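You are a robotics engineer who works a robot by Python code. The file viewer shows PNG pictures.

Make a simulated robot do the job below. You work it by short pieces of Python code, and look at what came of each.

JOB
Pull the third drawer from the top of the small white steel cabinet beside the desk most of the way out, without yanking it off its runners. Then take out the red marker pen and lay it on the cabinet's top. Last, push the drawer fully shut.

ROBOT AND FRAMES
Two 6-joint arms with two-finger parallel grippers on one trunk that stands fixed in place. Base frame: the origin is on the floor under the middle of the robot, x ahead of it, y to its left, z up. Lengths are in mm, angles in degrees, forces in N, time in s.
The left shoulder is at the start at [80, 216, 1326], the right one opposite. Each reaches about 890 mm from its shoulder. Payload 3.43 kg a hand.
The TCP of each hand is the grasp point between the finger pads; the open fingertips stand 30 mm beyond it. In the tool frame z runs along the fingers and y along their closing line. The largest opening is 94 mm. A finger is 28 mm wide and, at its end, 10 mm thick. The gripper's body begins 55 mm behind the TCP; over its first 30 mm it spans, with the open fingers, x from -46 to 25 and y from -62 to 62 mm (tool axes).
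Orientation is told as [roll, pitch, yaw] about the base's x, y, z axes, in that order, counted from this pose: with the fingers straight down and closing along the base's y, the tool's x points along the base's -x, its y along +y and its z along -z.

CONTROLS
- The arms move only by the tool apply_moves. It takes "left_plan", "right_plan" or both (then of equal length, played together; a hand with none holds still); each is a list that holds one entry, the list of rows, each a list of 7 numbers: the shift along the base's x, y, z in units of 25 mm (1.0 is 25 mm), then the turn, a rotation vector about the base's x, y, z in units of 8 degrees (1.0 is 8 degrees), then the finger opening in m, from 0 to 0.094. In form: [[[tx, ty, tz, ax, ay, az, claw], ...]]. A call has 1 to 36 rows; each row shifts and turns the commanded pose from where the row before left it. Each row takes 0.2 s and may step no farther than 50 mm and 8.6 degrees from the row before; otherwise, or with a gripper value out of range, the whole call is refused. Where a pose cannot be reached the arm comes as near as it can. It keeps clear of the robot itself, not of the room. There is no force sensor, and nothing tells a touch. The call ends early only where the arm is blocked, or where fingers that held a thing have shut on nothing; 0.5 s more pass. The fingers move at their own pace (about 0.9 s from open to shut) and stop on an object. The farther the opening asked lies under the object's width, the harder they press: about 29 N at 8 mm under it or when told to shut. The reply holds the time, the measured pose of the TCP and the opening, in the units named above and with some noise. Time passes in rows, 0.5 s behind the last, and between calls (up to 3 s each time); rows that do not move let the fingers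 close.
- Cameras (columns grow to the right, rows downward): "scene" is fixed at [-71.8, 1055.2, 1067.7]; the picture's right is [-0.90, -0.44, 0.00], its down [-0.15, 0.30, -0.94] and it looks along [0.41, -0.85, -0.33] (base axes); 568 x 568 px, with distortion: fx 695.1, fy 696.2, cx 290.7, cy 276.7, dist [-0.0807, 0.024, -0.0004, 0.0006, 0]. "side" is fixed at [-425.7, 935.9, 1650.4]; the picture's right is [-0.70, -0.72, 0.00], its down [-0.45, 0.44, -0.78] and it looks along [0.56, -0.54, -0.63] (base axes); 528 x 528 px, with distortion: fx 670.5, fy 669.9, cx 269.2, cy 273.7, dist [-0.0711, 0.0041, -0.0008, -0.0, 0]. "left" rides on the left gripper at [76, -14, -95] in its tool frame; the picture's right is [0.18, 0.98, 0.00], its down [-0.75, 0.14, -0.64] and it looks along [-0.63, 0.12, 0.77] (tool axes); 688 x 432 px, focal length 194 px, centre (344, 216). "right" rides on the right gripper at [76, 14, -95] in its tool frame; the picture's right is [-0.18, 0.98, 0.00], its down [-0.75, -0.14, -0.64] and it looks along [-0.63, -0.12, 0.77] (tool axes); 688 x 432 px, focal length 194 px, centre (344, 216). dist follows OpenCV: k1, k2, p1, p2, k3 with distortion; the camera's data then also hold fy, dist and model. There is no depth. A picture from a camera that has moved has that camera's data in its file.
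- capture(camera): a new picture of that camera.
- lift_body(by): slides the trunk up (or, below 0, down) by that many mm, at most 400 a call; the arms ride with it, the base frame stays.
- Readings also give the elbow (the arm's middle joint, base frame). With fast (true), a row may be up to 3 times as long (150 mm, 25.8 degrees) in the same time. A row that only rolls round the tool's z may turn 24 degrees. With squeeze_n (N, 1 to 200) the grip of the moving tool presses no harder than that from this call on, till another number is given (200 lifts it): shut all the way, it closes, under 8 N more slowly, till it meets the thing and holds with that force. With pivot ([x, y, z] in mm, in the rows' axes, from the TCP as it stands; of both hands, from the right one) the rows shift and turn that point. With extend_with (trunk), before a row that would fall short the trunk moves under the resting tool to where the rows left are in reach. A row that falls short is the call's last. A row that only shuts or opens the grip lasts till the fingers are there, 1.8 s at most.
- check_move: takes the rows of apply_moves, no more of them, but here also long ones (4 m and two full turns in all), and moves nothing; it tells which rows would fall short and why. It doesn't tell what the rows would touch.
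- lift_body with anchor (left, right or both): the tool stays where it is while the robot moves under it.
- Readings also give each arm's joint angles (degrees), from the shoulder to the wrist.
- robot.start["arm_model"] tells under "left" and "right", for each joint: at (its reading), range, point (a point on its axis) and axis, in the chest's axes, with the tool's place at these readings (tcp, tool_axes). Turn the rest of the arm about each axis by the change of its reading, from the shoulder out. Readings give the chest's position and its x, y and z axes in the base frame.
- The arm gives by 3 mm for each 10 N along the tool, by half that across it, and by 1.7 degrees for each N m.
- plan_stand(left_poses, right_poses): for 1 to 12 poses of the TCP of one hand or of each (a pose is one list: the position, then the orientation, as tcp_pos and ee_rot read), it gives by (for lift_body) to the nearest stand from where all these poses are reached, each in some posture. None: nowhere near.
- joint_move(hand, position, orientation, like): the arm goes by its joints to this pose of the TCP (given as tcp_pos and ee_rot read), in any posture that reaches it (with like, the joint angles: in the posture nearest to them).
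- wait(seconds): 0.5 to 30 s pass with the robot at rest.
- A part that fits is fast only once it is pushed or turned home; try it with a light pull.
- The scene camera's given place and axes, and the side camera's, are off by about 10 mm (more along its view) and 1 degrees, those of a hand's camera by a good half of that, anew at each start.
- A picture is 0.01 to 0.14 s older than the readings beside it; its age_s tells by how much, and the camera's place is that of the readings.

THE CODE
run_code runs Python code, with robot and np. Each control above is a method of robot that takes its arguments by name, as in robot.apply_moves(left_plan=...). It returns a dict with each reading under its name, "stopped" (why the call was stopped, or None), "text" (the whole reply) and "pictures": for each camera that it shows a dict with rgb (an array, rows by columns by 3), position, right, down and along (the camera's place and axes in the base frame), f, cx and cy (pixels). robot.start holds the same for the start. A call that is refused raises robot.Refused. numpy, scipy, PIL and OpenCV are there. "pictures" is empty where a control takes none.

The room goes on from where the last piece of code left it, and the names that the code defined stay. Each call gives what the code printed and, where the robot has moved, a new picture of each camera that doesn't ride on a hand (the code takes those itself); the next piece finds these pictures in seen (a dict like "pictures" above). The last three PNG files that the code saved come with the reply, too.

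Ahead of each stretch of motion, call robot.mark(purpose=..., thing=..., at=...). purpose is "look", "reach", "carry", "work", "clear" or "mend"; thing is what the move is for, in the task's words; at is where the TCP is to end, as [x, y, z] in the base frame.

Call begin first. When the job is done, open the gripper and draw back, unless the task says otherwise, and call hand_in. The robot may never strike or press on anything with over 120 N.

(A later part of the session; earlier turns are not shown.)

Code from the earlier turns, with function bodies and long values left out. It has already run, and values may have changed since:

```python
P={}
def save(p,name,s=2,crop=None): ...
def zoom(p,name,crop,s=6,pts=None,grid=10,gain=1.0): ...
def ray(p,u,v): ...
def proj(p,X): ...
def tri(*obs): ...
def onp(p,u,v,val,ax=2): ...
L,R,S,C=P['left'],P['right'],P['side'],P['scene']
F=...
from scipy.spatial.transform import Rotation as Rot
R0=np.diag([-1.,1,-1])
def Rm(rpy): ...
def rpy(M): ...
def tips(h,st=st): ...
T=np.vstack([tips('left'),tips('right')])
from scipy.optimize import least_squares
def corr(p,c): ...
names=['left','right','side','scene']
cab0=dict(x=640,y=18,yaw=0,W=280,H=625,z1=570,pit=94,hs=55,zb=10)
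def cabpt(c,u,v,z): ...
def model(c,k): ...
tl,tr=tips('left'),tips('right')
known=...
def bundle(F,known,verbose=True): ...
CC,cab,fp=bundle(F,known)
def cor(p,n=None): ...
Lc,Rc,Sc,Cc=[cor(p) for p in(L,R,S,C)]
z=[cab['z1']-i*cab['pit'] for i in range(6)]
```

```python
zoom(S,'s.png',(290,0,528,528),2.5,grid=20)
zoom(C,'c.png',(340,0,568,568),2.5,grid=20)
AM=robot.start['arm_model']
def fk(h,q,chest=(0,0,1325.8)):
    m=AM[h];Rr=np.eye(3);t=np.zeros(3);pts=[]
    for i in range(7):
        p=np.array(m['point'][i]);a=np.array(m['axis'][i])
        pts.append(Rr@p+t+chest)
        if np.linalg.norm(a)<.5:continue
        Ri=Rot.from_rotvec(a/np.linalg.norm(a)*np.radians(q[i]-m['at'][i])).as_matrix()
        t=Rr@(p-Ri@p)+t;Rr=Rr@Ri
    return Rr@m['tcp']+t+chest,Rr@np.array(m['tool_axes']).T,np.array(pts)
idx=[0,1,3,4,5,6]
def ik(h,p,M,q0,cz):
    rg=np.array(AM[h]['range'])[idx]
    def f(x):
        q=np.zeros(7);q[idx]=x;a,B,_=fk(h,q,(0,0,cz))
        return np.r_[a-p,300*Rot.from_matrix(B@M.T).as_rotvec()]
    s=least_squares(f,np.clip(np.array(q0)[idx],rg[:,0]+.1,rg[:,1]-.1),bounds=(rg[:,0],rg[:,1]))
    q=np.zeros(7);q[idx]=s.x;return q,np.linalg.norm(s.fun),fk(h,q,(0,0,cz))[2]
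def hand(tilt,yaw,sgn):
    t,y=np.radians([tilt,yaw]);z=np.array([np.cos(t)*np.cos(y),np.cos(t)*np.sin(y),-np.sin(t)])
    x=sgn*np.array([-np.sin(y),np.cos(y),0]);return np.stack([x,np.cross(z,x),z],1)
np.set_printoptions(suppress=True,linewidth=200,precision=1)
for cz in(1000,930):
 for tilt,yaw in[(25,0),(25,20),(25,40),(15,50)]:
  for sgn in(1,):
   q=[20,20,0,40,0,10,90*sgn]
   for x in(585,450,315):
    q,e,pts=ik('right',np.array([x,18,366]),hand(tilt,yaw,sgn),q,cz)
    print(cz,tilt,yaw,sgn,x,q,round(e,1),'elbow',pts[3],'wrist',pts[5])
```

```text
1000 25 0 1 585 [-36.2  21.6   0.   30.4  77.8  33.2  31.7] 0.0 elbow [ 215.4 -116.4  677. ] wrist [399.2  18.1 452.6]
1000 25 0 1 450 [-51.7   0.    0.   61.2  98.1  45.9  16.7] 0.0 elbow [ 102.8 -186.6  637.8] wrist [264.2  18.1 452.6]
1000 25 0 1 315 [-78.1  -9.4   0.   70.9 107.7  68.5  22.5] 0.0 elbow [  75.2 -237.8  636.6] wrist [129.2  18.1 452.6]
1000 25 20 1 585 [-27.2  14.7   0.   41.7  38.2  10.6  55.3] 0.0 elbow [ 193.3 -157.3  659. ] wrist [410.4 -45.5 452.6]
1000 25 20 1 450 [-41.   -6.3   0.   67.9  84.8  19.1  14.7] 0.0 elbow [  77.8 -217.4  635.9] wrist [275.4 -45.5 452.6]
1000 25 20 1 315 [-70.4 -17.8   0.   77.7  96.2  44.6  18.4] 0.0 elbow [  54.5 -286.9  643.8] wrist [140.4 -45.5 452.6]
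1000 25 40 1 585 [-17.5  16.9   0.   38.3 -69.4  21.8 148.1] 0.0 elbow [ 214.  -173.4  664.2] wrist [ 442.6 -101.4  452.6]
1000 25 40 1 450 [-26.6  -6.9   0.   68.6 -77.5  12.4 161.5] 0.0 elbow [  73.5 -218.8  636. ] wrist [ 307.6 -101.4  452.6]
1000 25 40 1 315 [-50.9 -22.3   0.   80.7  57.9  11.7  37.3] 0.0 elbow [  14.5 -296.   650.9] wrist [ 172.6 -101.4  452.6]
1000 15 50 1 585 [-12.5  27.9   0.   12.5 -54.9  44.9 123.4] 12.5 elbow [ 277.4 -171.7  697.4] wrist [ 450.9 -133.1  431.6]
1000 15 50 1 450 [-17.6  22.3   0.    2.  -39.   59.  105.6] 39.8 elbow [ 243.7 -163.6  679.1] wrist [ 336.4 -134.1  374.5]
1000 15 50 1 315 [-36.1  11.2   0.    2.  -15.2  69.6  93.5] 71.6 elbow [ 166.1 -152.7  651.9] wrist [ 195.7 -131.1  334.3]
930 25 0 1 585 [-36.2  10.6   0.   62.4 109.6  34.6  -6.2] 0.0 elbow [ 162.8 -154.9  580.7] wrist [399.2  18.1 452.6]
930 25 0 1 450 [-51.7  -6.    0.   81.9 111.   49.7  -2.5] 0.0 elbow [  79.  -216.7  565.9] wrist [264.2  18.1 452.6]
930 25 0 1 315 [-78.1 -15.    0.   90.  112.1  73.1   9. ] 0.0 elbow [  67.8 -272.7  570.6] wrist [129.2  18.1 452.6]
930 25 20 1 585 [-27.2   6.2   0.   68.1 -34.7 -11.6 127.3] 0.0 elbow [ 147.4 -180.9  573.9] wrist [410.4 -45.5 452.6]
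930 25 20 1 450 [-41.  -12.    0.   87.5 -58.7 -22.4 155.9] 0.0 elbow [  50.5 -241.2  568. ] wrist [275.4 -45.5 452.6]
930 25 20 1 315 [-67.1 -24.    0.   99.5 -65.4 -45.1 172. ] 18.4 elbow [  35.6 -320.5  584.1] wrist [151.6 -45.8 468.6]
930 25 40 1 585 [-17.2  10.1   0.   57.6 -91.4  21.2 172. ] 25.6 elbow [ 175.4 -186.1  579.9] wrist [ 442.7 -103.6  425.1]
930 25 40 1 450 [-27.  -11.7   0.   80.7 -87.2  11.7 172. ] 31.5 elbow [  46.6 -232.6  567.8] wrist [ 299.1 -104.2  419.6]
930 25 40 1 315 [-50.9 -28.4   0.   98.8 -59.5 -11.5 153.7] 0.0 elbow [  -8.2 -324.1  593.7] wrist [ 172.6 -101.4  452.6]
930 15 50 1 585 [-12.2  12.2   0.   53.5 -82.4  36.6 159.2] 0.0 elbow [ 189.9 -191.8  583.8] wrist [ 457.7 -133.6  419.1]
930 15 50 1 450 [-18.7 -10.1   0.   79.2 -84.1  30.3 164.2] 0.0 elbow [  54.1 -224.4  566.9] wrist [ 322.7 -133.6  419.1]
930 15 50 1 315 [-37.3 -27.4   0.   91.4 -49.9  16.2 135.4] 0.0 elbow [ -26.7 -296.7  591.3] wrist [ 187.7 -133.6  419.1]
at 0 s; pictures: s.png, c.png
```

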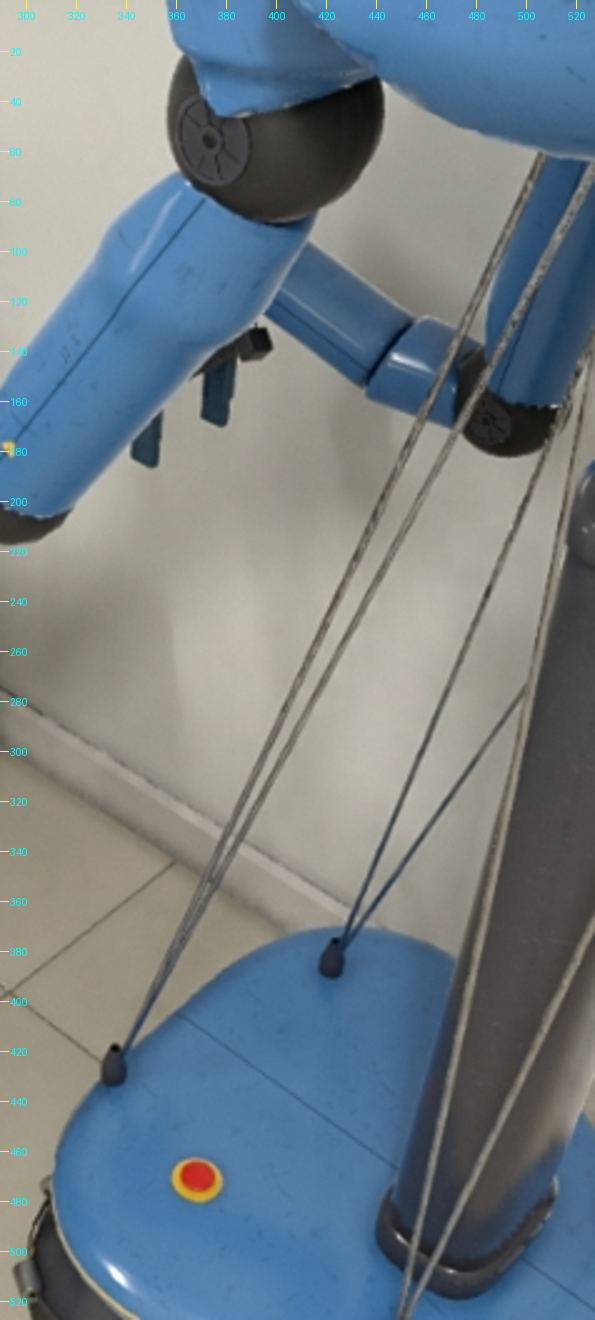

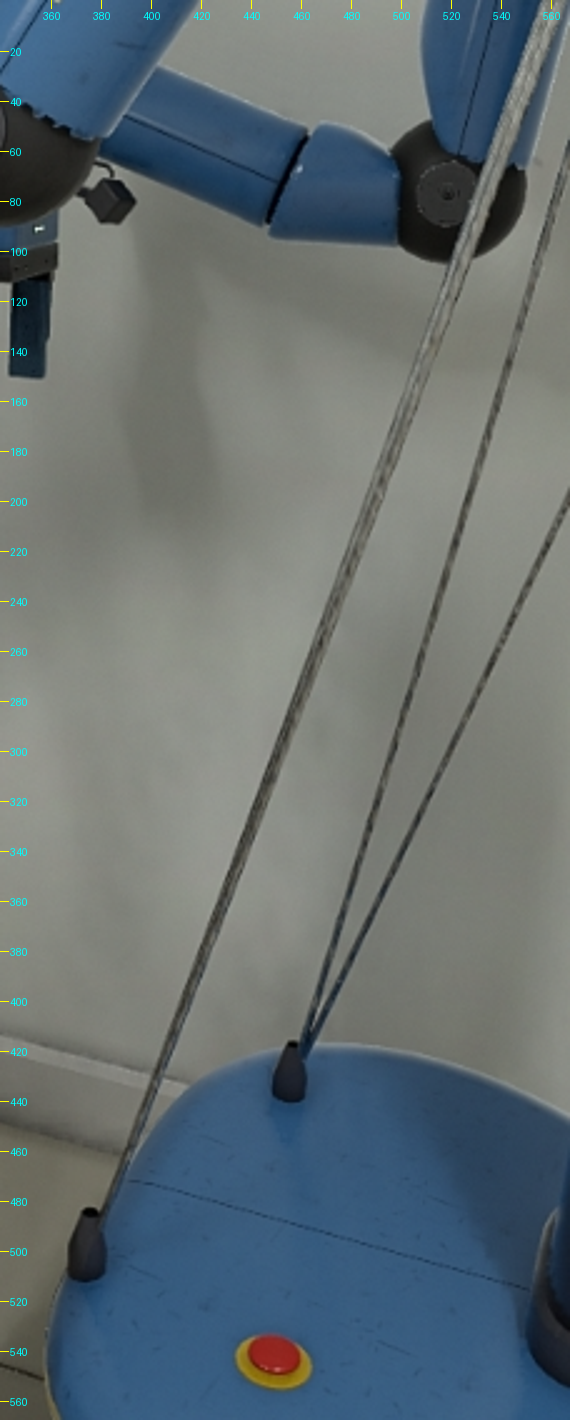

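```python
from scipy.interpolate import PchipInterpolator
from scipy.spatial.transform import Slerp
last=robot.start
def pose(h,r=None):
    r=r or last;return np.array(r[h+'_tcp_pos'],float),Rm(r[h+'_ee_rot'])
def ease(n,a=.25):
    t=(np.arange(n)+.5)/n;v=np.minimum(1,np.minimum(t,1-t)/a);return np.r_[0,np.cumsum(v)/v.sum()].clip(0,1)
def path(W,n,ts=None,a=.25):
    # W: [(pos,M,opening)...] including the start
    ps=np.array([w[0] for w in W],float)
    if ts is None:
        d=np.r_[0,np.cumsum(np.linalg.norm(np.diff(ps,axis=0),axis=1)+1e-3)];ts=d/d[-1]
    s=ease(n,a);pp=PchipInterpolator(ts,ps)(s);rr=Slerp(ts,Rot.from_matrix([w[1] for w in W]))(s);g=np.interp(s,ts,[w[2] for w in W])
    rows=[[*map(float,(pp[i+1]-pp[i])/25),*map(float,np.degrees((rr[i+1]*rr[i].inv()).as_rotvec())/8),float(g[i+1])] for i in range(n)]
    A=np.array(rows);print('max step',np.linalg.norm(A[:,:3],axis=1).max()*25,np.linalg.norm(A[:,3:6],axis=1).max()*8)
    return rows,pp,rr
def show(r):
    global last;last=r;print(r['text'])
def trace(h,pp,rr,cz,q=None,every=3):
    q=last[h+'_joint angles'] if q is None else q
    for i,(p,r) in enumerate(zip(pp,rr)):
        q,e,pts=ik(h,p,r.as_matrix(),q,cz)
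        if i%every==0 or e>1 or i==len(pp)-1:print(i,p,q,round(e,1),'el',pts[3],'wr',pts[5])
    return q
MH=hand(30,0,-1);bar=np.array([599.5,21,360.]);BY=-365
pre=bar-MH[:,2]*55
print(pre,rpy(MH))
ML=Rm([0,-6,0]);lh=np.array([520,125,555.])
rowsR,pp,rr=path([(*pose('right'),.094),(pre+[0,0,-BY],MH,.04)],18);q=trace('right',pp,rr,1325.8)
rowsL,pp,rr=path([(*pose('left'),.094),(lh+[0,0,-BY],ML,.05)],18);trace('left',pp,rr,1325.8,every=9)
print(robot.check_move(left_plan=[rowsL],right_plan=[rowsR])['text'])
g=bar-MH[:,2]*10
_,pp,rr=path([(g,MH,0),(g-[290,0,0],MH,0)],8);trace('right',pp,rr,1325.8+BY,q,2)
print(robot.plan_stand(right_poses=[[*map(float,g-[d,0,0]),*map(float,rpy(MH))] for d in(0,150,250,300)])['text'])
print('mast',onp(Sc,470,515,290),onp(Sc,442,490,290),onp(Cc,555,540,290),'base front',onp(Sc,365,392,250),onp(Cc,395,452,250))
```

```text
[551.9  21.  387.5] [-60.   0.  90.]
max step 18.374479025088743 7.707357456339116
0 [ 425.9 -177.9  833.8] [  -6.2    0.1    0.   110.2    0.  -110.3    6.2] 0.0 el [ 116.9 -211.6  963.6] wr [ 425.8 -177.9 1038.8]
3 [ 435.2 -163.2  827.8] [ -10.6   -0.1    0.   109.2   -4.  -106.     3.4] 0.0 el [ 115.3 -209.   963.5] wr [ 422.2 -151.6 1032.1]
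6 [ 461.  -122.5  811.1] [-21.5  -0.3   0.  104.6 -14.9 -93.4  -3.6] 0.0 el [ 112.5 -202.8  963.4] wr [ 407.4  -86.9 1005.8]
9 [488.9 -78.5 793.1] [-30.5   0.3   0.   96.8 -26.5 -78.4 -10. ] 0.0 el [ 113.4 -195.9  963.8] wr [388.8 -33.6 966.4]
12 [516.8 -34.4 775.2] [-36.3   2.    0.   86.3 -38.6 -61.7 -14.8] 0.0 el [ 120.  -186.1  965.1] wr [375.    1.1 918.9]
15 [542.6   6.3 758.5] [-38.6   5.2   0.   73.9 -52.9 -45.  -16.1] 0.0 el [ 134.  -172.3  968.4] wr [372.2  17.9 871.8]
18 [551.9  21.  752.5] [-38.8   6.8   0.   68.7 -59.9 -38.8 -14.8] 0.0 el [ 141.9 -165.8  970.5] wr [374.3  20.9 855. ]
max step 8.28411419350169 0.44268436577906023
0 [573.9 221.8 901.7] [   0.7   25.3    0.    88.2   -0.1 -113.5   -0.7] 0.0 el [ 268.   217.8 1014.2] wr [ 573.9  221.5 1106.7]
9 [547.  173.4 910.9] [  -5.3   20.3    0.    97.6   -0.4 -115.     5.2] 0.2 el [239.8 200.8 999.1] wr [ 536.3  173.2 1115.5]
11 [539.  159.1 913.6] [  -7.3   19.     0.   100.    -0.6 -115.     7. ] 1.3 el [231.7 196.3 995.5] wr [ 525.   159.  1117.1]
12 [535.  152.  914.9] [  -8.3   18.4    0.   101.1   -0.7 -115.     7.9] 1.8 el [227.8 194.2 993.9] wr [ 519.4  151.9 1118. ]
13 [531.  144.8 916.2] [  -9.3   17.8    0.   102.2   -0.9 -115.     8.9] 2.2 el [224.  192.1 992.4] wr [ 513.7  144.8 1118.9]
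14 [527.1 137.7 917.6] [ -10.3   17.2    0.   103.2   -1.  -115.     9.8] 2.5 el [220.3 190.1 990.9] wr [ 508.1  137.7 1119.9]
15 [524.  132.1 918.6] [ -11.1   16.8    0.   104.    -1.2 -115.    10.6] 2.8 el [217.5 188.5 989.9] wr [ 503.7  132.2 1120.6]
16 [521.8 128.2 919.4] [ -11.7   16.5    0.   104.5   -1.3 -115.    11.1] 2.9 el [215.6 187.4 989.2] wr [ 500.6  128.3 1121.2]
17 [520.4 125.8 919.9] [ -12.1   16.4    0.   104.8   -1.4 -115.    11.4] 3.0 el [214.4 186.8 988.8] wr [ 498.8  125.9 1121.5]
18 [520. 125. 920.] [ -12.2   16.3    0.   104.9   -1.4 -115.    11.5] 3.0 el [214.  186.6 988.6] wr [ 498.1  125.1 1121.7]
left hand would fall short: row 14 (row 14: joint 5 at its end (1 is at the shoulder); short by 9.0 mm and 0.0 degrees; the last pose is in reach with the trunk moved by 50.0 mm; with extend_with the robot looks for a place from which the rows are in reach)
max step 48.33333333333337 0.0
0 [590.8  21.  365. ] [-35.4  14.7   0.   53.5 -68.  -32.7  -6.1] 0.0 el [ 184.1 -141.7  619.9] wr [413.3  20.9 467.5]
2 [542.5  21.  365. ] [-39.7   7.2   0.   63.7 -65.2 -37.5  -7.7] 0.0 el [ 143.3 -163.   606.2] wr [365.   20.9 467.5]
4 [445.8  21.  365. ] [-51.5  -4.2   0.   77.  -64.8 -48.4  -3.2] 0.0 el [  86.1 -207.8  596.8] wr [268.3  20.9 467.5]
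6 [349.2  21.  365. ] [-68.8 -11.8   0.   84.2 -64.7 -63.3   5.7] 0.0 el [  66.2 -250.9  598.7] wr [171.6  20.9 467.5]
8 [300.8  21.  365. ] [-79.6 -13.8   0.   85.9 -63.3 -72.4  10.9] 0.0 el [  70.8 -265.2  600.2] wr [123.3  20.9 467.5]
by: None
mast [-155.5   81.3  290. ] [-73.4  72.3 290. ] [-67.5  84.9 290. ] base front [261.  -56.9 250. ] [251.8 -86.6 250. ]
at 0 s; pictures: scene, side
```

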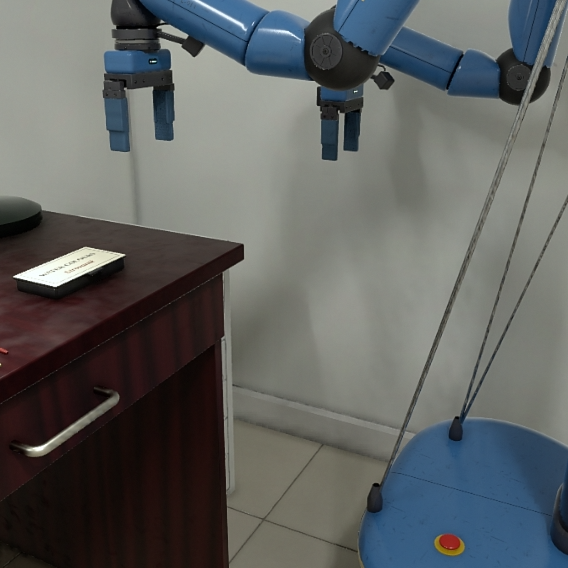

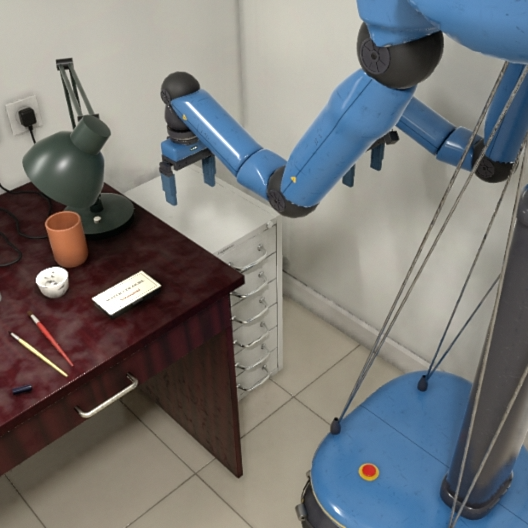

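```python
def hand2(tilt,side):
    M=hand(tilt,0,-1)
    for s in(1,-1):
        N=M@Rot.from_euler('y',s*side,degrees=True).as_matrix()
        if N[1,2]*side>=0:return N
for tilt,side in[(30,0),(30,15),(30,30),(40,0),(50,0),(60,0),(20,30),(20,45)]:
    M=hand2(tilt,side);g=bar-M[:,2]*10
    print(tilt,side,[(d,robot.plan_stand(right_poses=[[*map(float,g-[d,0,0]),*map(float,rpy(M))]])['by']) for d in(0,150,220,260,300)])
```

```text
30 0 [(0, -500.0), (150, -400.0), (220, None), (260, None), (300, None)]
30 15 [(0, -500.0), (150, -400.0), (220, -400.0), (260, None), (300, None)]
30 30 [(0, -500.0), (150, -400.0), (220, -400.0), (260, -400.0), (300, None)]
40 0 [(0, -500.0), (150, -400.0), (220, -400.0), (260, None), (300, None)]
50 0 [(0, -500.0), (150, -400.0), (220, -400.0), (260, None), (300, None)]
60 0 [(0, -500.0), (150, -400.0), (220, -400.0), (260, -400.0), (300, None)]
20 30 [(0, -500.0), (150, -500.0), (220, -400.0), (260, -400.0), (300, None)]
20 45 [(0, -600.0), (150, -500.0), (220, -400.0), (260, -400.0), (300, -400.0)]
at 0 s; pictures: scene, side
```

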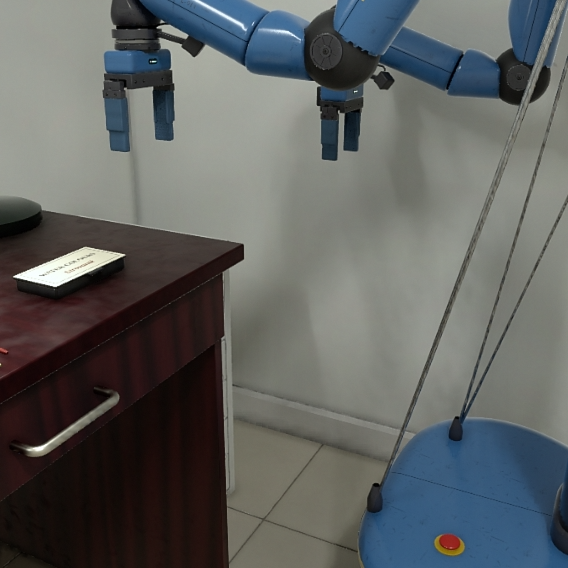

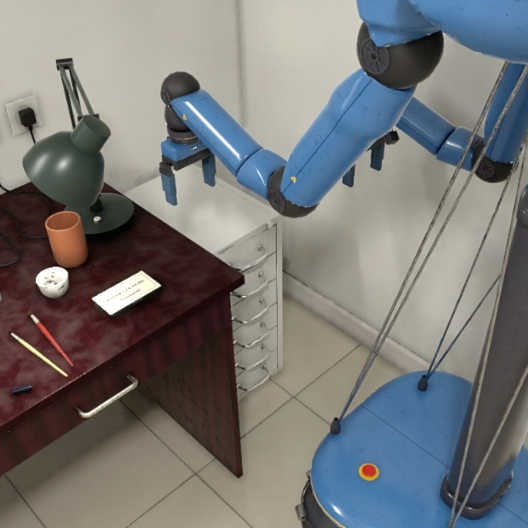

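```python
def row(a,b,g=.04):
    return [*map(float,(b[0]-a[0])/25),*map(float,np.degrees(Rot.from_matrix(b[1]@a[1].T).as_rotvec())/8),g]
for tilt,side in[(30,0),(30,30),(30,40),(20,45),(30,50)]:
    M=hand2(tilt,side);g=bar-M[:,2]*10+[0,0,390]
    rows=[row(pose('right'),(g,M))]+[[-.4,0,0,0,0,0,.04]]*34
    print(tilt,side,robot.check_move(right_plan=[rows])['text'])
    g=g-[0,0,390]
    print([(d,robot.plan_stand(right_poses=[[*map(float,g-[d,0,0]),*map(float,rpy(M))]])['by']) for d in(0,260,280,300,320)])
    _,pp,rr=path([(*pose('right'),0),(g+[0,0,390],M,0)],18);q=trace('right',pp,rr,1325.8,every=18)
    _,pp,rr=path([(g,M,0),(g-[290,0,0],M,0)],20);trace('right',pp,rr,1325.8-390,q,4)
```

```text
485.7  16.  364.3] [ -27.1   -8.     0.    82.8   29.4  -12.2 -105.6] 0.0 el [  67.8 -221.8  571.9] wr [332.  -86.6 453.1]
12 [408.3  16.  364.3] [-36.4 -17.9   0.   91.2 -15.4  -9.3 -57.5] 0.0 el [  18.5 -260.9  579.7] wr [254.6 -86.6 453.1]
16 [332.9  16.  364.3] [-52.4 -25.8   0.   96.4 -66.6 -18.4  -0. ] 0.0 el [   4.  -314.1  593.5] wr [179.2 -86.6 453.1]
20 [302.   16.  364.3] [-62.1 -28.2   0.   97.7 -73.3 -26.6  10.8] 0.0 el [  15.  -337.9  599. ] wr [148.3 -86.6 453.1]
30 40 right hand would fall short: row 34, 35 (row 34: the arm would meet the robot's body; short by 5.0 mm and 0.0 degrees; no clear posture reaches the last pose from here; it does with the tool turned by [-8.0, 11.0, 5.0] degrees about the base axes; with extend_with the robot looks for a place from which the rows are in reach)
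[(0, -500.0), (260, -400.0), (280, -400.0), (300, -400.0), (320, -400.0)]
max step 19.700766173916413 9.290062499042243
0 [ 425.9 -177.9  833.8] [  -6.2    0.1    0.   110.2    0.  -110.3    6.2] 0.0 el [ 116.9 -211.6  963.6] wr [ 425.8 -177.9 1038.8]
18 [592.9  14.6 753.8] [ -14.6   10.9    0.    58.8   79.9  -27.5 -160.5] 0.0 el [ 181.1 -189.2  977.1] wr [ 456.9 -117.3  832.3]
max step 19.33333333333337 0.0
0 [592.9  14.6 363.8] [ -14.6   10.9    0.    58.8   79.9  -27.5 -160.5] 0.0 el [ 181.1 -189.2  587.1] wr [ 456.9 -117.3  442.3]
4 [561.9  14.6 363.8] [ -15.9    5.4    0.    66.    76.7  -26.7 -156.4] 0.0 el [ 147.8 -196.3  578.6] wr [ 426.  -117.3  442.3]
8 [486.5  14.6 363.8] [ -20.    -6.5    0.    79.3   72.9  -23.3 -150.9] 0.0 el [  75.8 -217.1  571.7] wr [ 350.6 -117.3  442.3]
12 [409.2  14.6 363.8] [ -27.   -17.2    0.    88.6   73.5  -16.5 -149.2] 0.0 el [  15.6 -248.3  578.9] wr [ 273.3 -117.3  442.3]
16 [333.8  14.6 363.8] [ -39.8  -26.3    0.    94.5   79.1   -4.  -150.3] 0.0 el [ -18.  -297.2  594.7] wr [ 197.9 -117.3  442.3]
20 [302.9  14.6 363.8] [ -48.5  -29.4    0.    96.1   79.7    4.1 -147.6] 0.0 el [ -16.7 -324.6  602. ] wr [ 166.9 -117.3  442.3]
20 45 right hand would fall short: row 1, 2, 3, 4, 5, 6, 7, 8, 9, 10, 11, 12, 13, 14, 15, 16, 17, 18, 19, 20, 21, 22, 23, 24, 25, 26, 27, 28, 29, 30, 31, 32, 33, 34, 35 (row 1: joint 6 at its end (1 is at the shoulder); short by 19.0 mm and 9.0 degrees; no clear posture reaches the last pose from here; it does with the tool turned by [-10.0, 11.0, 4.0] degrees about the base axes; with extend_with the robot looks for a place from which the rows are in reach)
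[(0, -600.0), (260, -400.0), (280, -400.0), (300, -400.0), (320, -400.0)]
max step 19.69760429705736 9.98421122047007
0 [ 425.9 -177.9  833.8] [  -6.2    0.1    0.   110.2    0.  -110.3    6.2] 0.0 el [ 116.9 -211.6  963.6] wr [ 425.8 -177.9 1038.8]
15 [580.5  -0.2 758.4] [ -13.9    7.     0.    61.7   93.2  -25.7 -172. ] 1.3 el [ 158.5 -196.2  970.9] wr [ 432.9 -128.3  821.4]
16 [587.4   7.6 755.1] [ -13.4    8.6    0.    61.    89.5  -29.2 -172. ] 16.8 el [ 168.  -194.7  973.2] wr [ 445.1 -128.9  828. ]
17 [591.5  12.4 753.1] [ -13.2    9.5    0.    60.8   87.4  -31.1 -172. ] 26.4 el [ 173.4 -193.8  974.6] wr [ 452.1 -128.4  832.4]
18 [592.9  13.9 752.4] [ -13.1    9.7    0.    60.7   86.7  -31.6 -172. ] 29.7 el [ 175.1 -193.4  975.1] wr [ 454.4 -128.1  833.9]
max step 19.33333333333337 0.0
0 [592.9  13.9 362.4] [ -13.1    9.7    0.    60.7   86.7  -31.6 -172. ] 29.7 el [ 175.1 -193.4  585.1] wr [ 454.4 -128.1  443.9]
1 [590.9  13.9 362.4] [ -13.2    9.5    0.    61.    86.7  -31.6 -172. ] 29.3 el [ 173.3 -193.7  584.6] wr [ 452.6 -128.2  443.6]
2 [585.1  13.9 362.4] [ -13.4    8.6    0.    62.    86.8  -31.5 -172. ] 28.5 el [ 167.9 -194.7  583.1] wr [ 447.2 -128.3  442.6]
3 [575.5  13.9 362.4] [ -13.7    7.1    0.    63.6   86.9  -31.3 -172. ] 27.1 el [ 158.8 -196.4  580.9] wr [ 438.2 -128.4  441.2]
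4 [561.9  13.9 362.4] [ -14.1    5.     0.    65.9   87.1  -30.9 -172. ] 25.4 el [ 146.2 -198.9  578.2] wr [ 425.4 -128.6  439.4]
5 [544.5  13.9 362.4] [ -14.8    2.4    0.    68.7   87.3  -30.4 -172. ] 23.8 el [ 130.  -202.4  575.4] wr [ 408.9 -128.7  437.6]
6 [525.2  13.9 362.4] [ -15.6   -0.5    0.    71.8   87.6  -29.7 -172. ] 22.4 el [ 112.2 -206.6  573.3] wr [ 390.3 -128.8  436.1]
7 [505.9  13.9 362.4] [ -16.6   -3.4    0.    74.7   87.9  -28.9 -172. ] 21.6 el [  94.7 -211.2  572. ] wr [ 371.6 -128.9  435.2]
8 [486.5  13.9 362.4] [ -17.6   -6.2    0.    77.5   88.2  -27.9 -172. ] 21.4 el [  77.6 -216.4  571.7] wr [ 353.  -128.9  434.8]
9 [467.2  13.9 362.4] [ -18.8   -8.9    0.    80.1   88.6  -26.8 -172. ] 21.6 el [  61.1 -222.1  572.2] wr [ 334.3 -128.8  434.9]
10 [447.9  13.9 362.4] [ -20.2  -11.6    0.    82.7   89.   -25.5 -172. ] 22.2 el [  45.2 -228.4  573.6] wr [ 315.7 -128.7  435.5]
11 [428.5  13.9 362.4] [ -21.9  -14.3    0.    85.1   89.4  -24.  -172. ] 23.3 el [  30.1 -235.6  575.6] wr [ 297.3 -128.5  436.6]
12 [409.2  13.9 362.4] [ -23.7  -16.9    0.    87.5   89.9  -22.3 -172. ] 24.9 el [  15.9 -243.7  578.4] wr [ 278.9 -128.2  438.1]
13 [389.9  13.9 362.4] [ -25.9  -19.4    0.    89.7   90.5  -20.3 -172. ] 26.8 el [   3.  -252.9  581.8] wr [ 260.8 -127.9  439.9]
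14 [370.5  13.9 362.4] [ -28.4  -21.8    0.    91.8   91.2  -17.9 -172. ] 29.1 el [  -8.4 -263.4  585.8] wr [ 242.8 -127.5  442.2]
15 [351.2  13.9 362.4] [ -31.4  -24.2    0.    93.7   92.   -15.2 -172. ] 31.8 el [ -18.  -275.3  590.2] wr [ 225.1 -127.1  444.8]
16 [333.8  13.9 362.4] [ -34.5  -26.2    0.    95.4   92.9  -12.4 -172. ] 34.6 el [ -24.6 -287.3  594.4] wr [ 209.5 -126.7  447.4]
17 [320.3  13.9 362.4] [ -37.2  -27.7    0.    96.7   93.7   -9.9 -172. ] 37.0 el [ -28.2 -297.5  597.8] wr [ 197.6 -126.4  449.6]
18 [310.6  13.9 362.4] [ -39.3  -28.7    0.    97.5   94.3   -8.  -172. ] 38.9 el [ -29.7 -305.3  600.3] wr [ 189.2 -126.2  451.3]
19 [304.8  13.9 362.4] [ -40.6  -29.3    0.    98.1   94.7   -6.8 -172. ] 40.0 el [ -30.2 -310.1  601.8] wr [ 184.3 -126.   452.4]
20 [302.9  13.9 362.4] [ -41.1  -29.5    0.    98.2   94.8   -6.4 -172. ] 40.4 el [ -30.3 -311.7  602.3] wr [ 182.6 -126.   452.7]
30 50 right hand would fall short: row 30, 31, 32, 33, 34, 35 (row 30: joint 6 at its end (1 is at the shoulder); short by 10.0 mm and 1.0 degrees; another posture of the arm reaches the last pose; with extend_with the robot looks for a place from which the rows are in reach)
[(0, -600.0), (260, -400.0), (280, -400.0), (300, -400.0), (320, -400.0)]
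max step 19.698499122509112 9.748406844478206
0 [ 425.9 -177.9  833.8] [  -6.2    0.1    0.   110.2    0.  -110.3    6.2] 0.0 el [ 116.9 -211.6  963.6] wr [ 425.8 -177.9 1038.8]
18 [593.9  13.3 753.2] [ -10.2   15.6    0.    49.8   89.   -40.9 -172. ] 1.8 el [ 210.6 -192.1  986.8] wr [ 479.6 -143.6  821. ]
max step 19.33333333333337 0.0
0 [593.9  13.3 363.2] [ -10.2   15.6    0.    49.8   89.   -40.9 -172. ] 1.8 el [ 210.6 -192.1  596.8] wr [ 479.6 -143.6  431. ]
1 [592.   13.3 363.2] [ -10.3   15.2    0.    50.2   89.   -40.8 -172. ] 1.4 el [ 208.6 -192.4  596. ] wr [ 477.7 -143.6  430.5]
4 [563.   13.3 363.2] [ -11.     9.6    0.    57.9   87.2  -40.3 -169.1] 0.0 el [ 174.9 -197.1  584.8] wr [ 448.9 -143.8  429.1]
8 [487.6  13.3 363.2] [ -13.8   -3.2    0.    73.3   84.8  -37.9 -164.8] 0.0 el [  95.8 -211.8  572.1] wr [ 373.5 -143.8  429.1]
12 [410.3  13.3 363.2] [ -18.4  -14.7    0.    83.9   87.1  -33.5 -165.6] 0.0 el [  26.8 -233.3  576. ] wr [ 296.2 -143.8  429.1]
16 [334.9  13.3 363.2] [ -27.   -24.6    0.    90.9   95.9  -25.6 -172. ] 0.3 el [ -24.8 -269.   591.1] wr [ 221.  -143.7  429.4]
17 [321.3  13.3 363.2] [ -29.2  -26.3    0.    92.4   96.7  -23.7 -172. ] 3.0 el [ -31.6 -277.9  594.8] wr [ 208.6 -143.7  432. ]
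18 [311.7  13.3 363.2] [ -30.9  -27.5    0.    93.4   97.4  -22.1 -172. ] 5.1 el [ -35.7 -284.8  597.5] wr [ 200.  -143.7  434. ]
19 [305.9  13.3 363.2] [ -32.   -28.2    0.    94.    97.8  -21.2 -172. ] 6.4 el [ -37.8 -289.2  599.1] wr [ 195.  -143.7  435.3]
20 [303.9  13.3 363.2] [ -32.4  -28.4    0.    94.2   97.9  -20.8 -172. ] 6.9 el [ -38.5 -290.7  599.7] wr [ 193.3 -143.7  435.7]
at 0 s; pictures: scene, side
```

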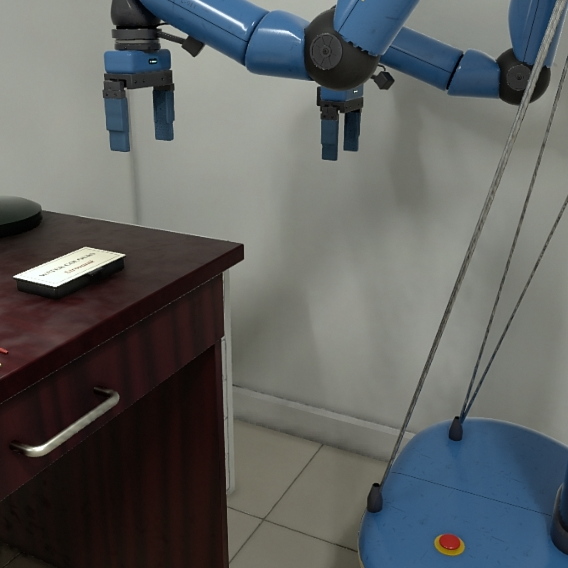

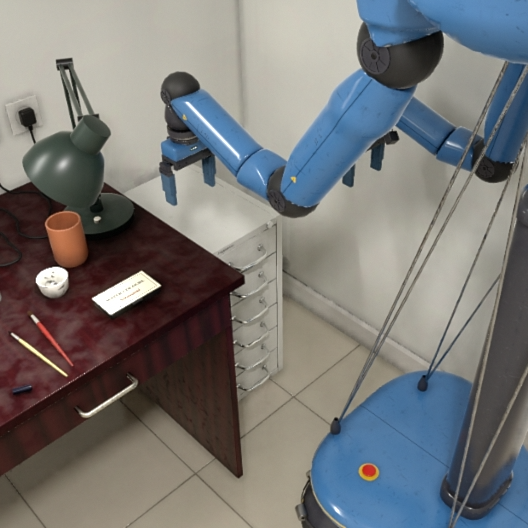

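```python
MH=hand2(25,47)@np.diag([-1.,-1,1]);BY=-385
app=np.array([np.cos(np.radians(25)),0,-np.sin(np.radians(25))])
g=bar-MH[:,2]*12;pre=g-app*70
print(MH.round(2).tolist(),rpy(MH),g,pre)
ML=Rm([0,-8,0]);lh=np.array([515,115,518.])
rowsR,pp,rr=path([(*pose('right'),.094),(pre+[0,0,-BY],MH,.038)],15);q=trace('right',pp,rr,1325.8)
rowsL,pp,rr=path([(*pose('left'),.094),(lh+[0,0,-BY],ML,.05)],15);trace('left',pp,rr,1325.8,every=9)
print(robot.check_move(left_plan=[rowsL],right_plan=[rowsR])['text'])
_,pp,rr=path([(g,MH,0),(g-[300,0,0],MH,0)],12);trace('right',pp,rr,1325.8+BY,q,2)
print(robot.check_move(right_plan=[rowsR+[row((pre,MH),(g,MH))]+[[-.8,0,0,0,0,0,.04]]*17])['text'])
print(robot.plan_stand(right_poses=[[*map(float,g-[d,0,0]),*map(float,rpy(MH))] for d in(0,150,250,300)])['text'])
```

```text
[[-0.66, 0.42, 0.62], [0.68, 0.0, 0.73], [0.31, 0.91, -0.29]] [ 72.4  18.  -45.8] [592.1  12.2 363.5] [528.6  12.2 393. ]
max step 19.80936320384415 8.112627293874933
0 [ 425.9 -177.9  833.8] [  -6.2    0.1    0.   110.2    0.  -110.3    6.2] 0.0 el [ 116.9 -211.6  963.6] wr [ 425.8 -177.9 1038.8]
3 [ 436.8 -157.7  827.9] [  -4.9    0.3    0.   108.4    8.  -106.1   12.7] 0.0 el [ 118.6 -212.4  963.8] wr [ 430.1 -185.8 1030.8]
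6 [ 463.6 -108.2  813.3] [ -2.9  -0.6   0.  102.9  25.5 -90.6  24.7] 0.0 el [ 112.8 -214.   963.2] wr [ 430.6 -198.   994.6]
9 [490.9 -57.5 798.5] [ -4.   -2.2   0.   94.2  42.4 -68.7  30.4] 0.0 el [ 102.8 -214.   962.4] wr [ 420.6 -191.5  936.8]
12 [517.7  -8.  784. ] [ -9.8  -1.6   0.   80.8  66.5 -43.8  24.5] 0.0 el [ 106.3 -211.1  962.7] wr [ 407.  -159.2  867.2]
15 [528.6  12.2 778. ] [-13.6   0.1   0.   73.2  84.5 -34.6  13.6] 0.0 el [ 116.5 -206.8  963.7] wr [ 401.9 -137.7  837.1]
max step 10.825906686891972 0.7101145526578948
0 [573.9 221.8 901.7] [   0.7   25.3    0.    88.2   -0.1 -113.5   -0.7] 0.0 el [ 268.   217.8 1014.2] wr [ 573.9  221.5 1106.7]
9 [536.6 154.2 902.5] [  -8.    17.6    0.   100.1   -0.8 -112.7    7.7] 0.0 el [223.1 195.5 991.8] wr [ 518.6  154.1 1106.7]
15 [515. 115. 903.] [ -13.9   14.     0.   105.2   -2.  -111.4   13. ] 0.0 el [199.9 185.9 983.4] wr [ 486.5  115.  1106. ]
every row is in reach
max step 33.33333333333337 0.0
0 [592.1  12.2 363.5] [-11.4  14.6   0.   48.4  98.  -36.9  -4. ] 0.0 el [ 204.4 -190.5  599.6] wr [ 465.3 -137.7  422.5]
2 [569.9  12.2 363.5] [-12.1  10.    0.   54.9  95.9 -36.   -0.9] 0.0 el [ 177.2 -194.8  590.6] wr [ 443.1 -137.7  422.5]
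4 [508.7  12.2 363.5] [-14.5  -0.7   0.   68.2  93.4 -33.7   3.3] 0.0 el [ 111.6 -207.5  578.2] wr [ 382.  -137.7  422.5]
6 [442.1  12.2 363.5] [-18.3 -10.8   0.   78.3  95.2 -30.1   2.8] 0.0 el [  50.1 -225.5  578. ] wr [ 315.3 -137.7  422.5]
8 [375.4  12.2 363.5] [-24.8 -19.8   0.   85.4 103.4 -24.6  -3.5] 0.0 el [   0.  -252.5  587.4] wr [ 248.7 -137.7  422.5]
10 [314.3  12.2 363.5] [-35.9 -27.1   0.   89.7 126.7 -16.7 -23.2] 0.0 el [ -27.1 -293.1  601.4] wr [ 187.5 -137.7  422.5]
12 [292.1  12.2 363.5] [-42.4 -29.4   0.   90.8 148.5 -13.7 -42.5] 0.0 el [ -27.6 -313.7  607. ] wr [ 165.3 -137.7  422.5]
right hand would fall short: row 32, 33 (row 32: joint 4 at its end (1 is at the shoulder); short by 6.0 mm and 0.0 degrees; another posture of the arm reaches the last pose; with extend_with the robot looks for a place from which the rows are in reach)
by: -600.0
at 0 s; pictures: scene, side
```

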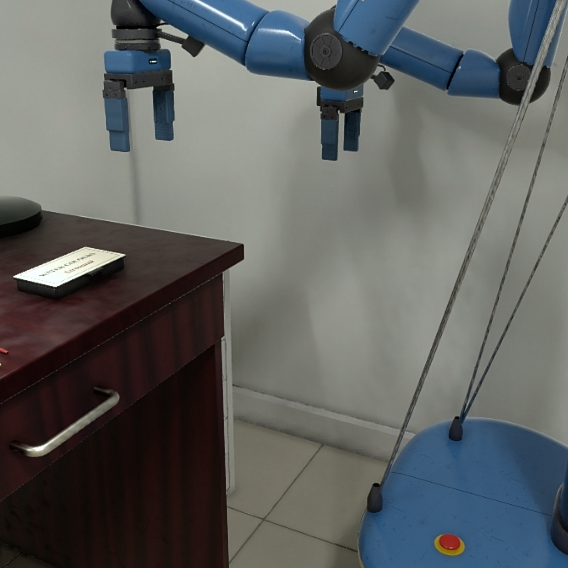

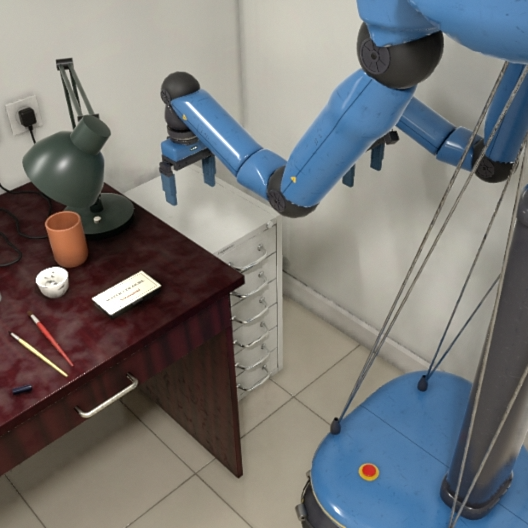

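```python
robot.mark(purpose='reach',thing='handle of the third drawer',at=[float(v) for v in pre])
show(robot.apply_moves(left_plan=[rowsL],right_plan=[rowsR]))
def cap(n):
    r=robot.capture(camera=n);p=r['pictures'][n];p['name']=n;return p
L1,R1=cap('left'),cap('right');S1,C1=cap('side'),cap('scene');st1=last
save(L1,'l.png');save(R1,'r.png')
```

```text
t: 3.6
left_tcp_pos: [515.9, 114.0, 903.3]
left_ee_rot: [-0.3, -8.0, 0.3]
left_finger_gap: 48.9
left_joint angles: [-13.8, 14.1, 0.0, 105.2, -1.8, -111.4, 13.3]
left_elbow: [201.1, 187.2, 983.6]
right_tcp_pos: [527.4, 11.9, 777.7]
right_ee_rot: [72.2, 17.8, -45.7]
right_finger_gap: 38.1
right_joint angles: [-13.6, -0.2, 0.0, 74.0, 83.5, -34.8, 14.5]
right_elbow: [115.0, -205.6, 963.9]
left joints allow a turn about the tool's z of: [180.0, -160.0]
right joints allow a turn about the tool's z of: [150.0, -180.0]
trunk travel left (down, up): [-657.0, 183.0]
chest position: [0.2, 0.4, 1325.8]
chest axes: [[1.0, 0.0, -0.0002], [0.0, 1.0, 0.0001], [0.0002, -0.0001, 1.0]]
at 4 s; pictures: scene, side, l.png, r.png
```

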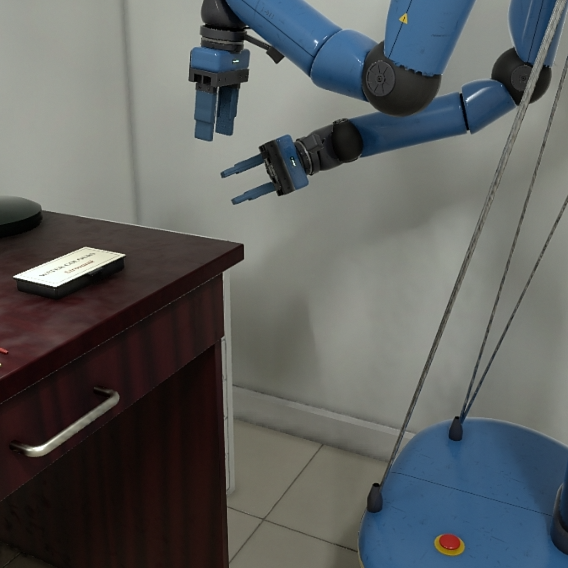

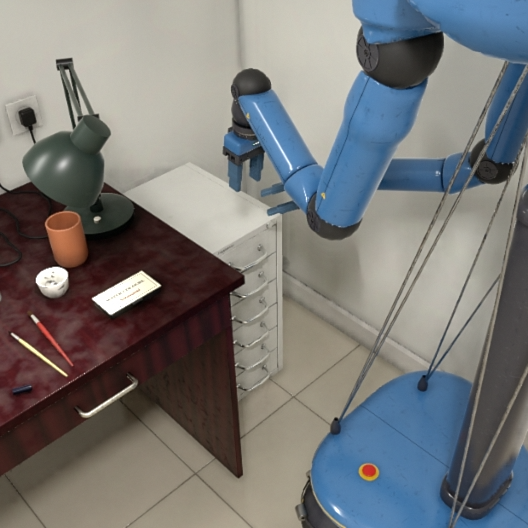

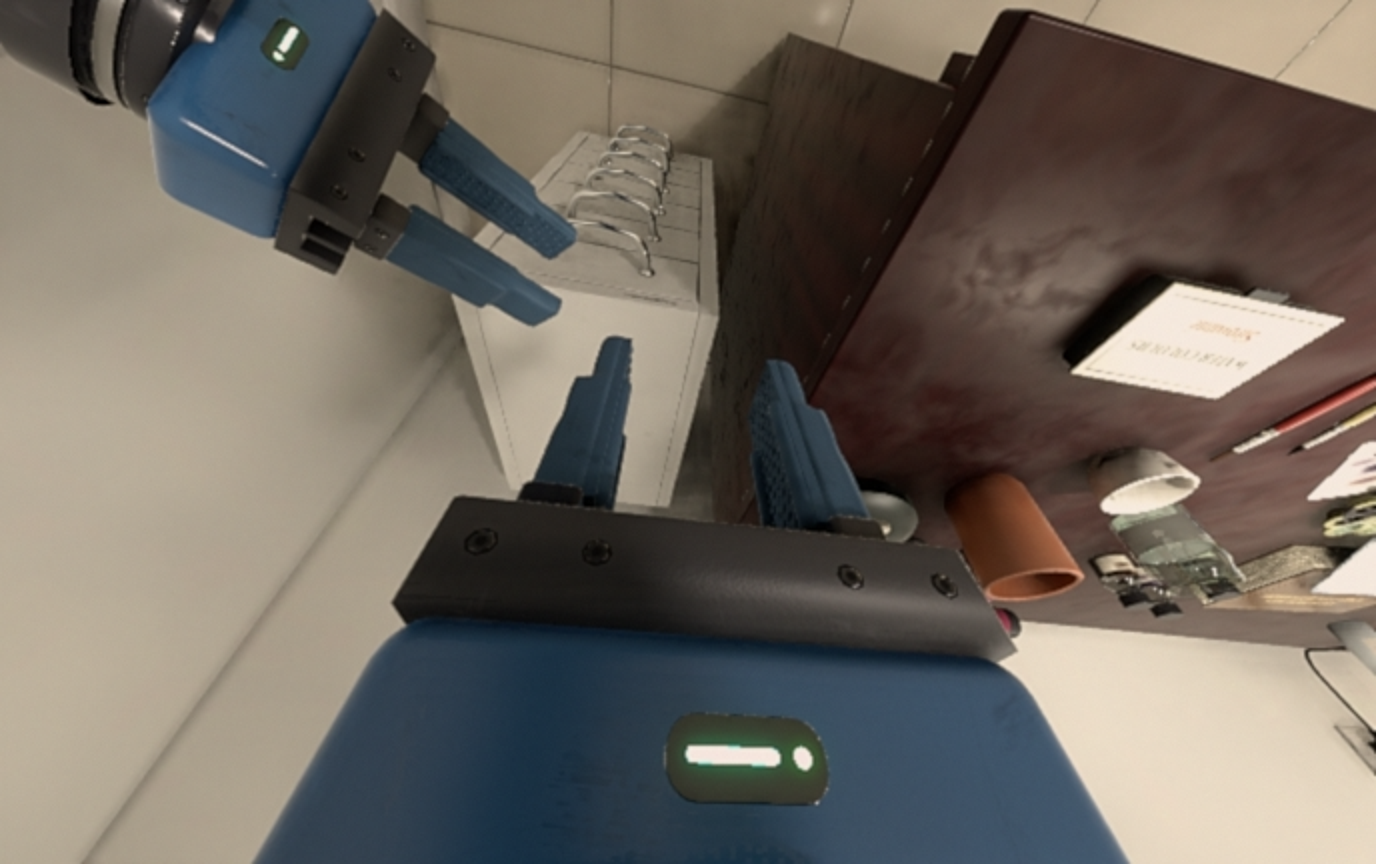

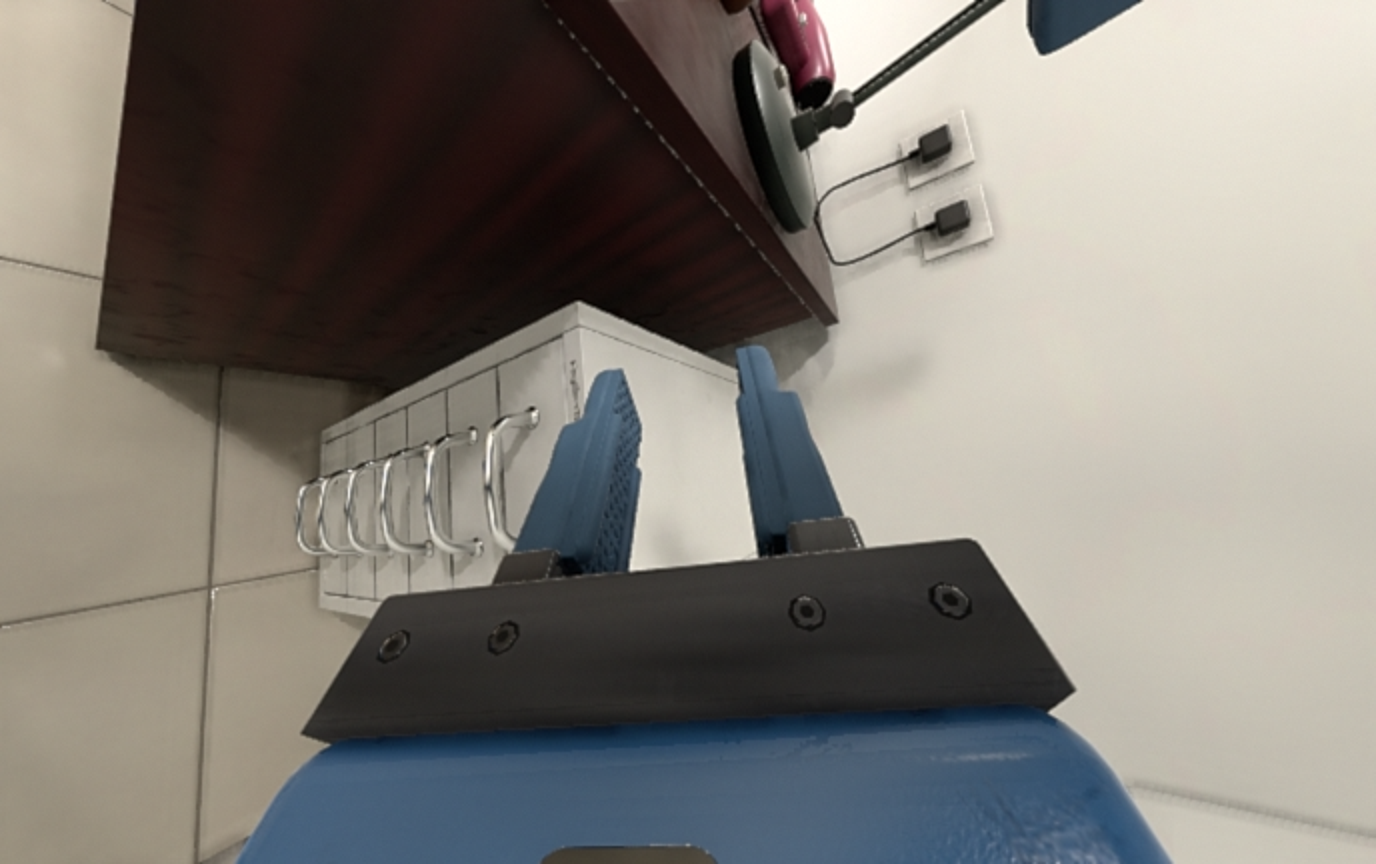

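```python
print(proj(cor(R1),[model(cab,k) for k in('topL','h1L','h2L','h2R')])*2,proj(cor(L1),[model(cab,'topL'),model(cab,'h1L'),fp['deskc']])*2)
assert np.linalg.norm(proj(cor(R1),model(cab,'h1L'))[0]-[266.5,208])<6 and np.linalg.norm(proj(cor(L1),fp['deskc'])[0]-[515,5.5])<10
show(robot.lift_body(by=BY))
L2,R2=cap('left'),cap('right');S2,C2=cap('side'),cap('scene');st2=last
save(L2,'l.png');save(R2,'r.png')
```

```text
[[575.6 298.9]
 [530.1 414.5]
 [470.7 432.8]
 [475.4 544.2]] [[ 718.   315.2]
 [ 646.4  270.9]
 [1033.2    4.5]]
t: 8.7
left_tcp_pos: [516.7, 114.6, 518.5]
left_ee_rot: [-0.3, -8.0, 0.3]
left_finger_gap: 48.9
left_joint angles: [-13.8, 14.2, 0.0, 105.1, -1.8, -111.4, 13.3]
left_elbow: [201.3, 185.8, 594.8]
right_tcp_pos: [527.1, 12.0, 395.2]
right_ee_rot: [72.1, 17.8, -45.7]
right_finger_gap: 38.1
right_joint angles: [-13.6, -0.3, 0.0, 74.3, 83.2, -34.8, 14.8]
right_elbow: [114.6, -208.4, 578.0]
trunk travel left (down, up): [-272.0, 568.0]
chest position: [-0.5, -0.3, 940.6]
chest axes: [[1.0, 0.0, -0.0003], [0.0, 1.0, 0.0], [0.0003, 0.0, 1.0]]
at 9 s; pictures: scene, side, l.png, r.png
```

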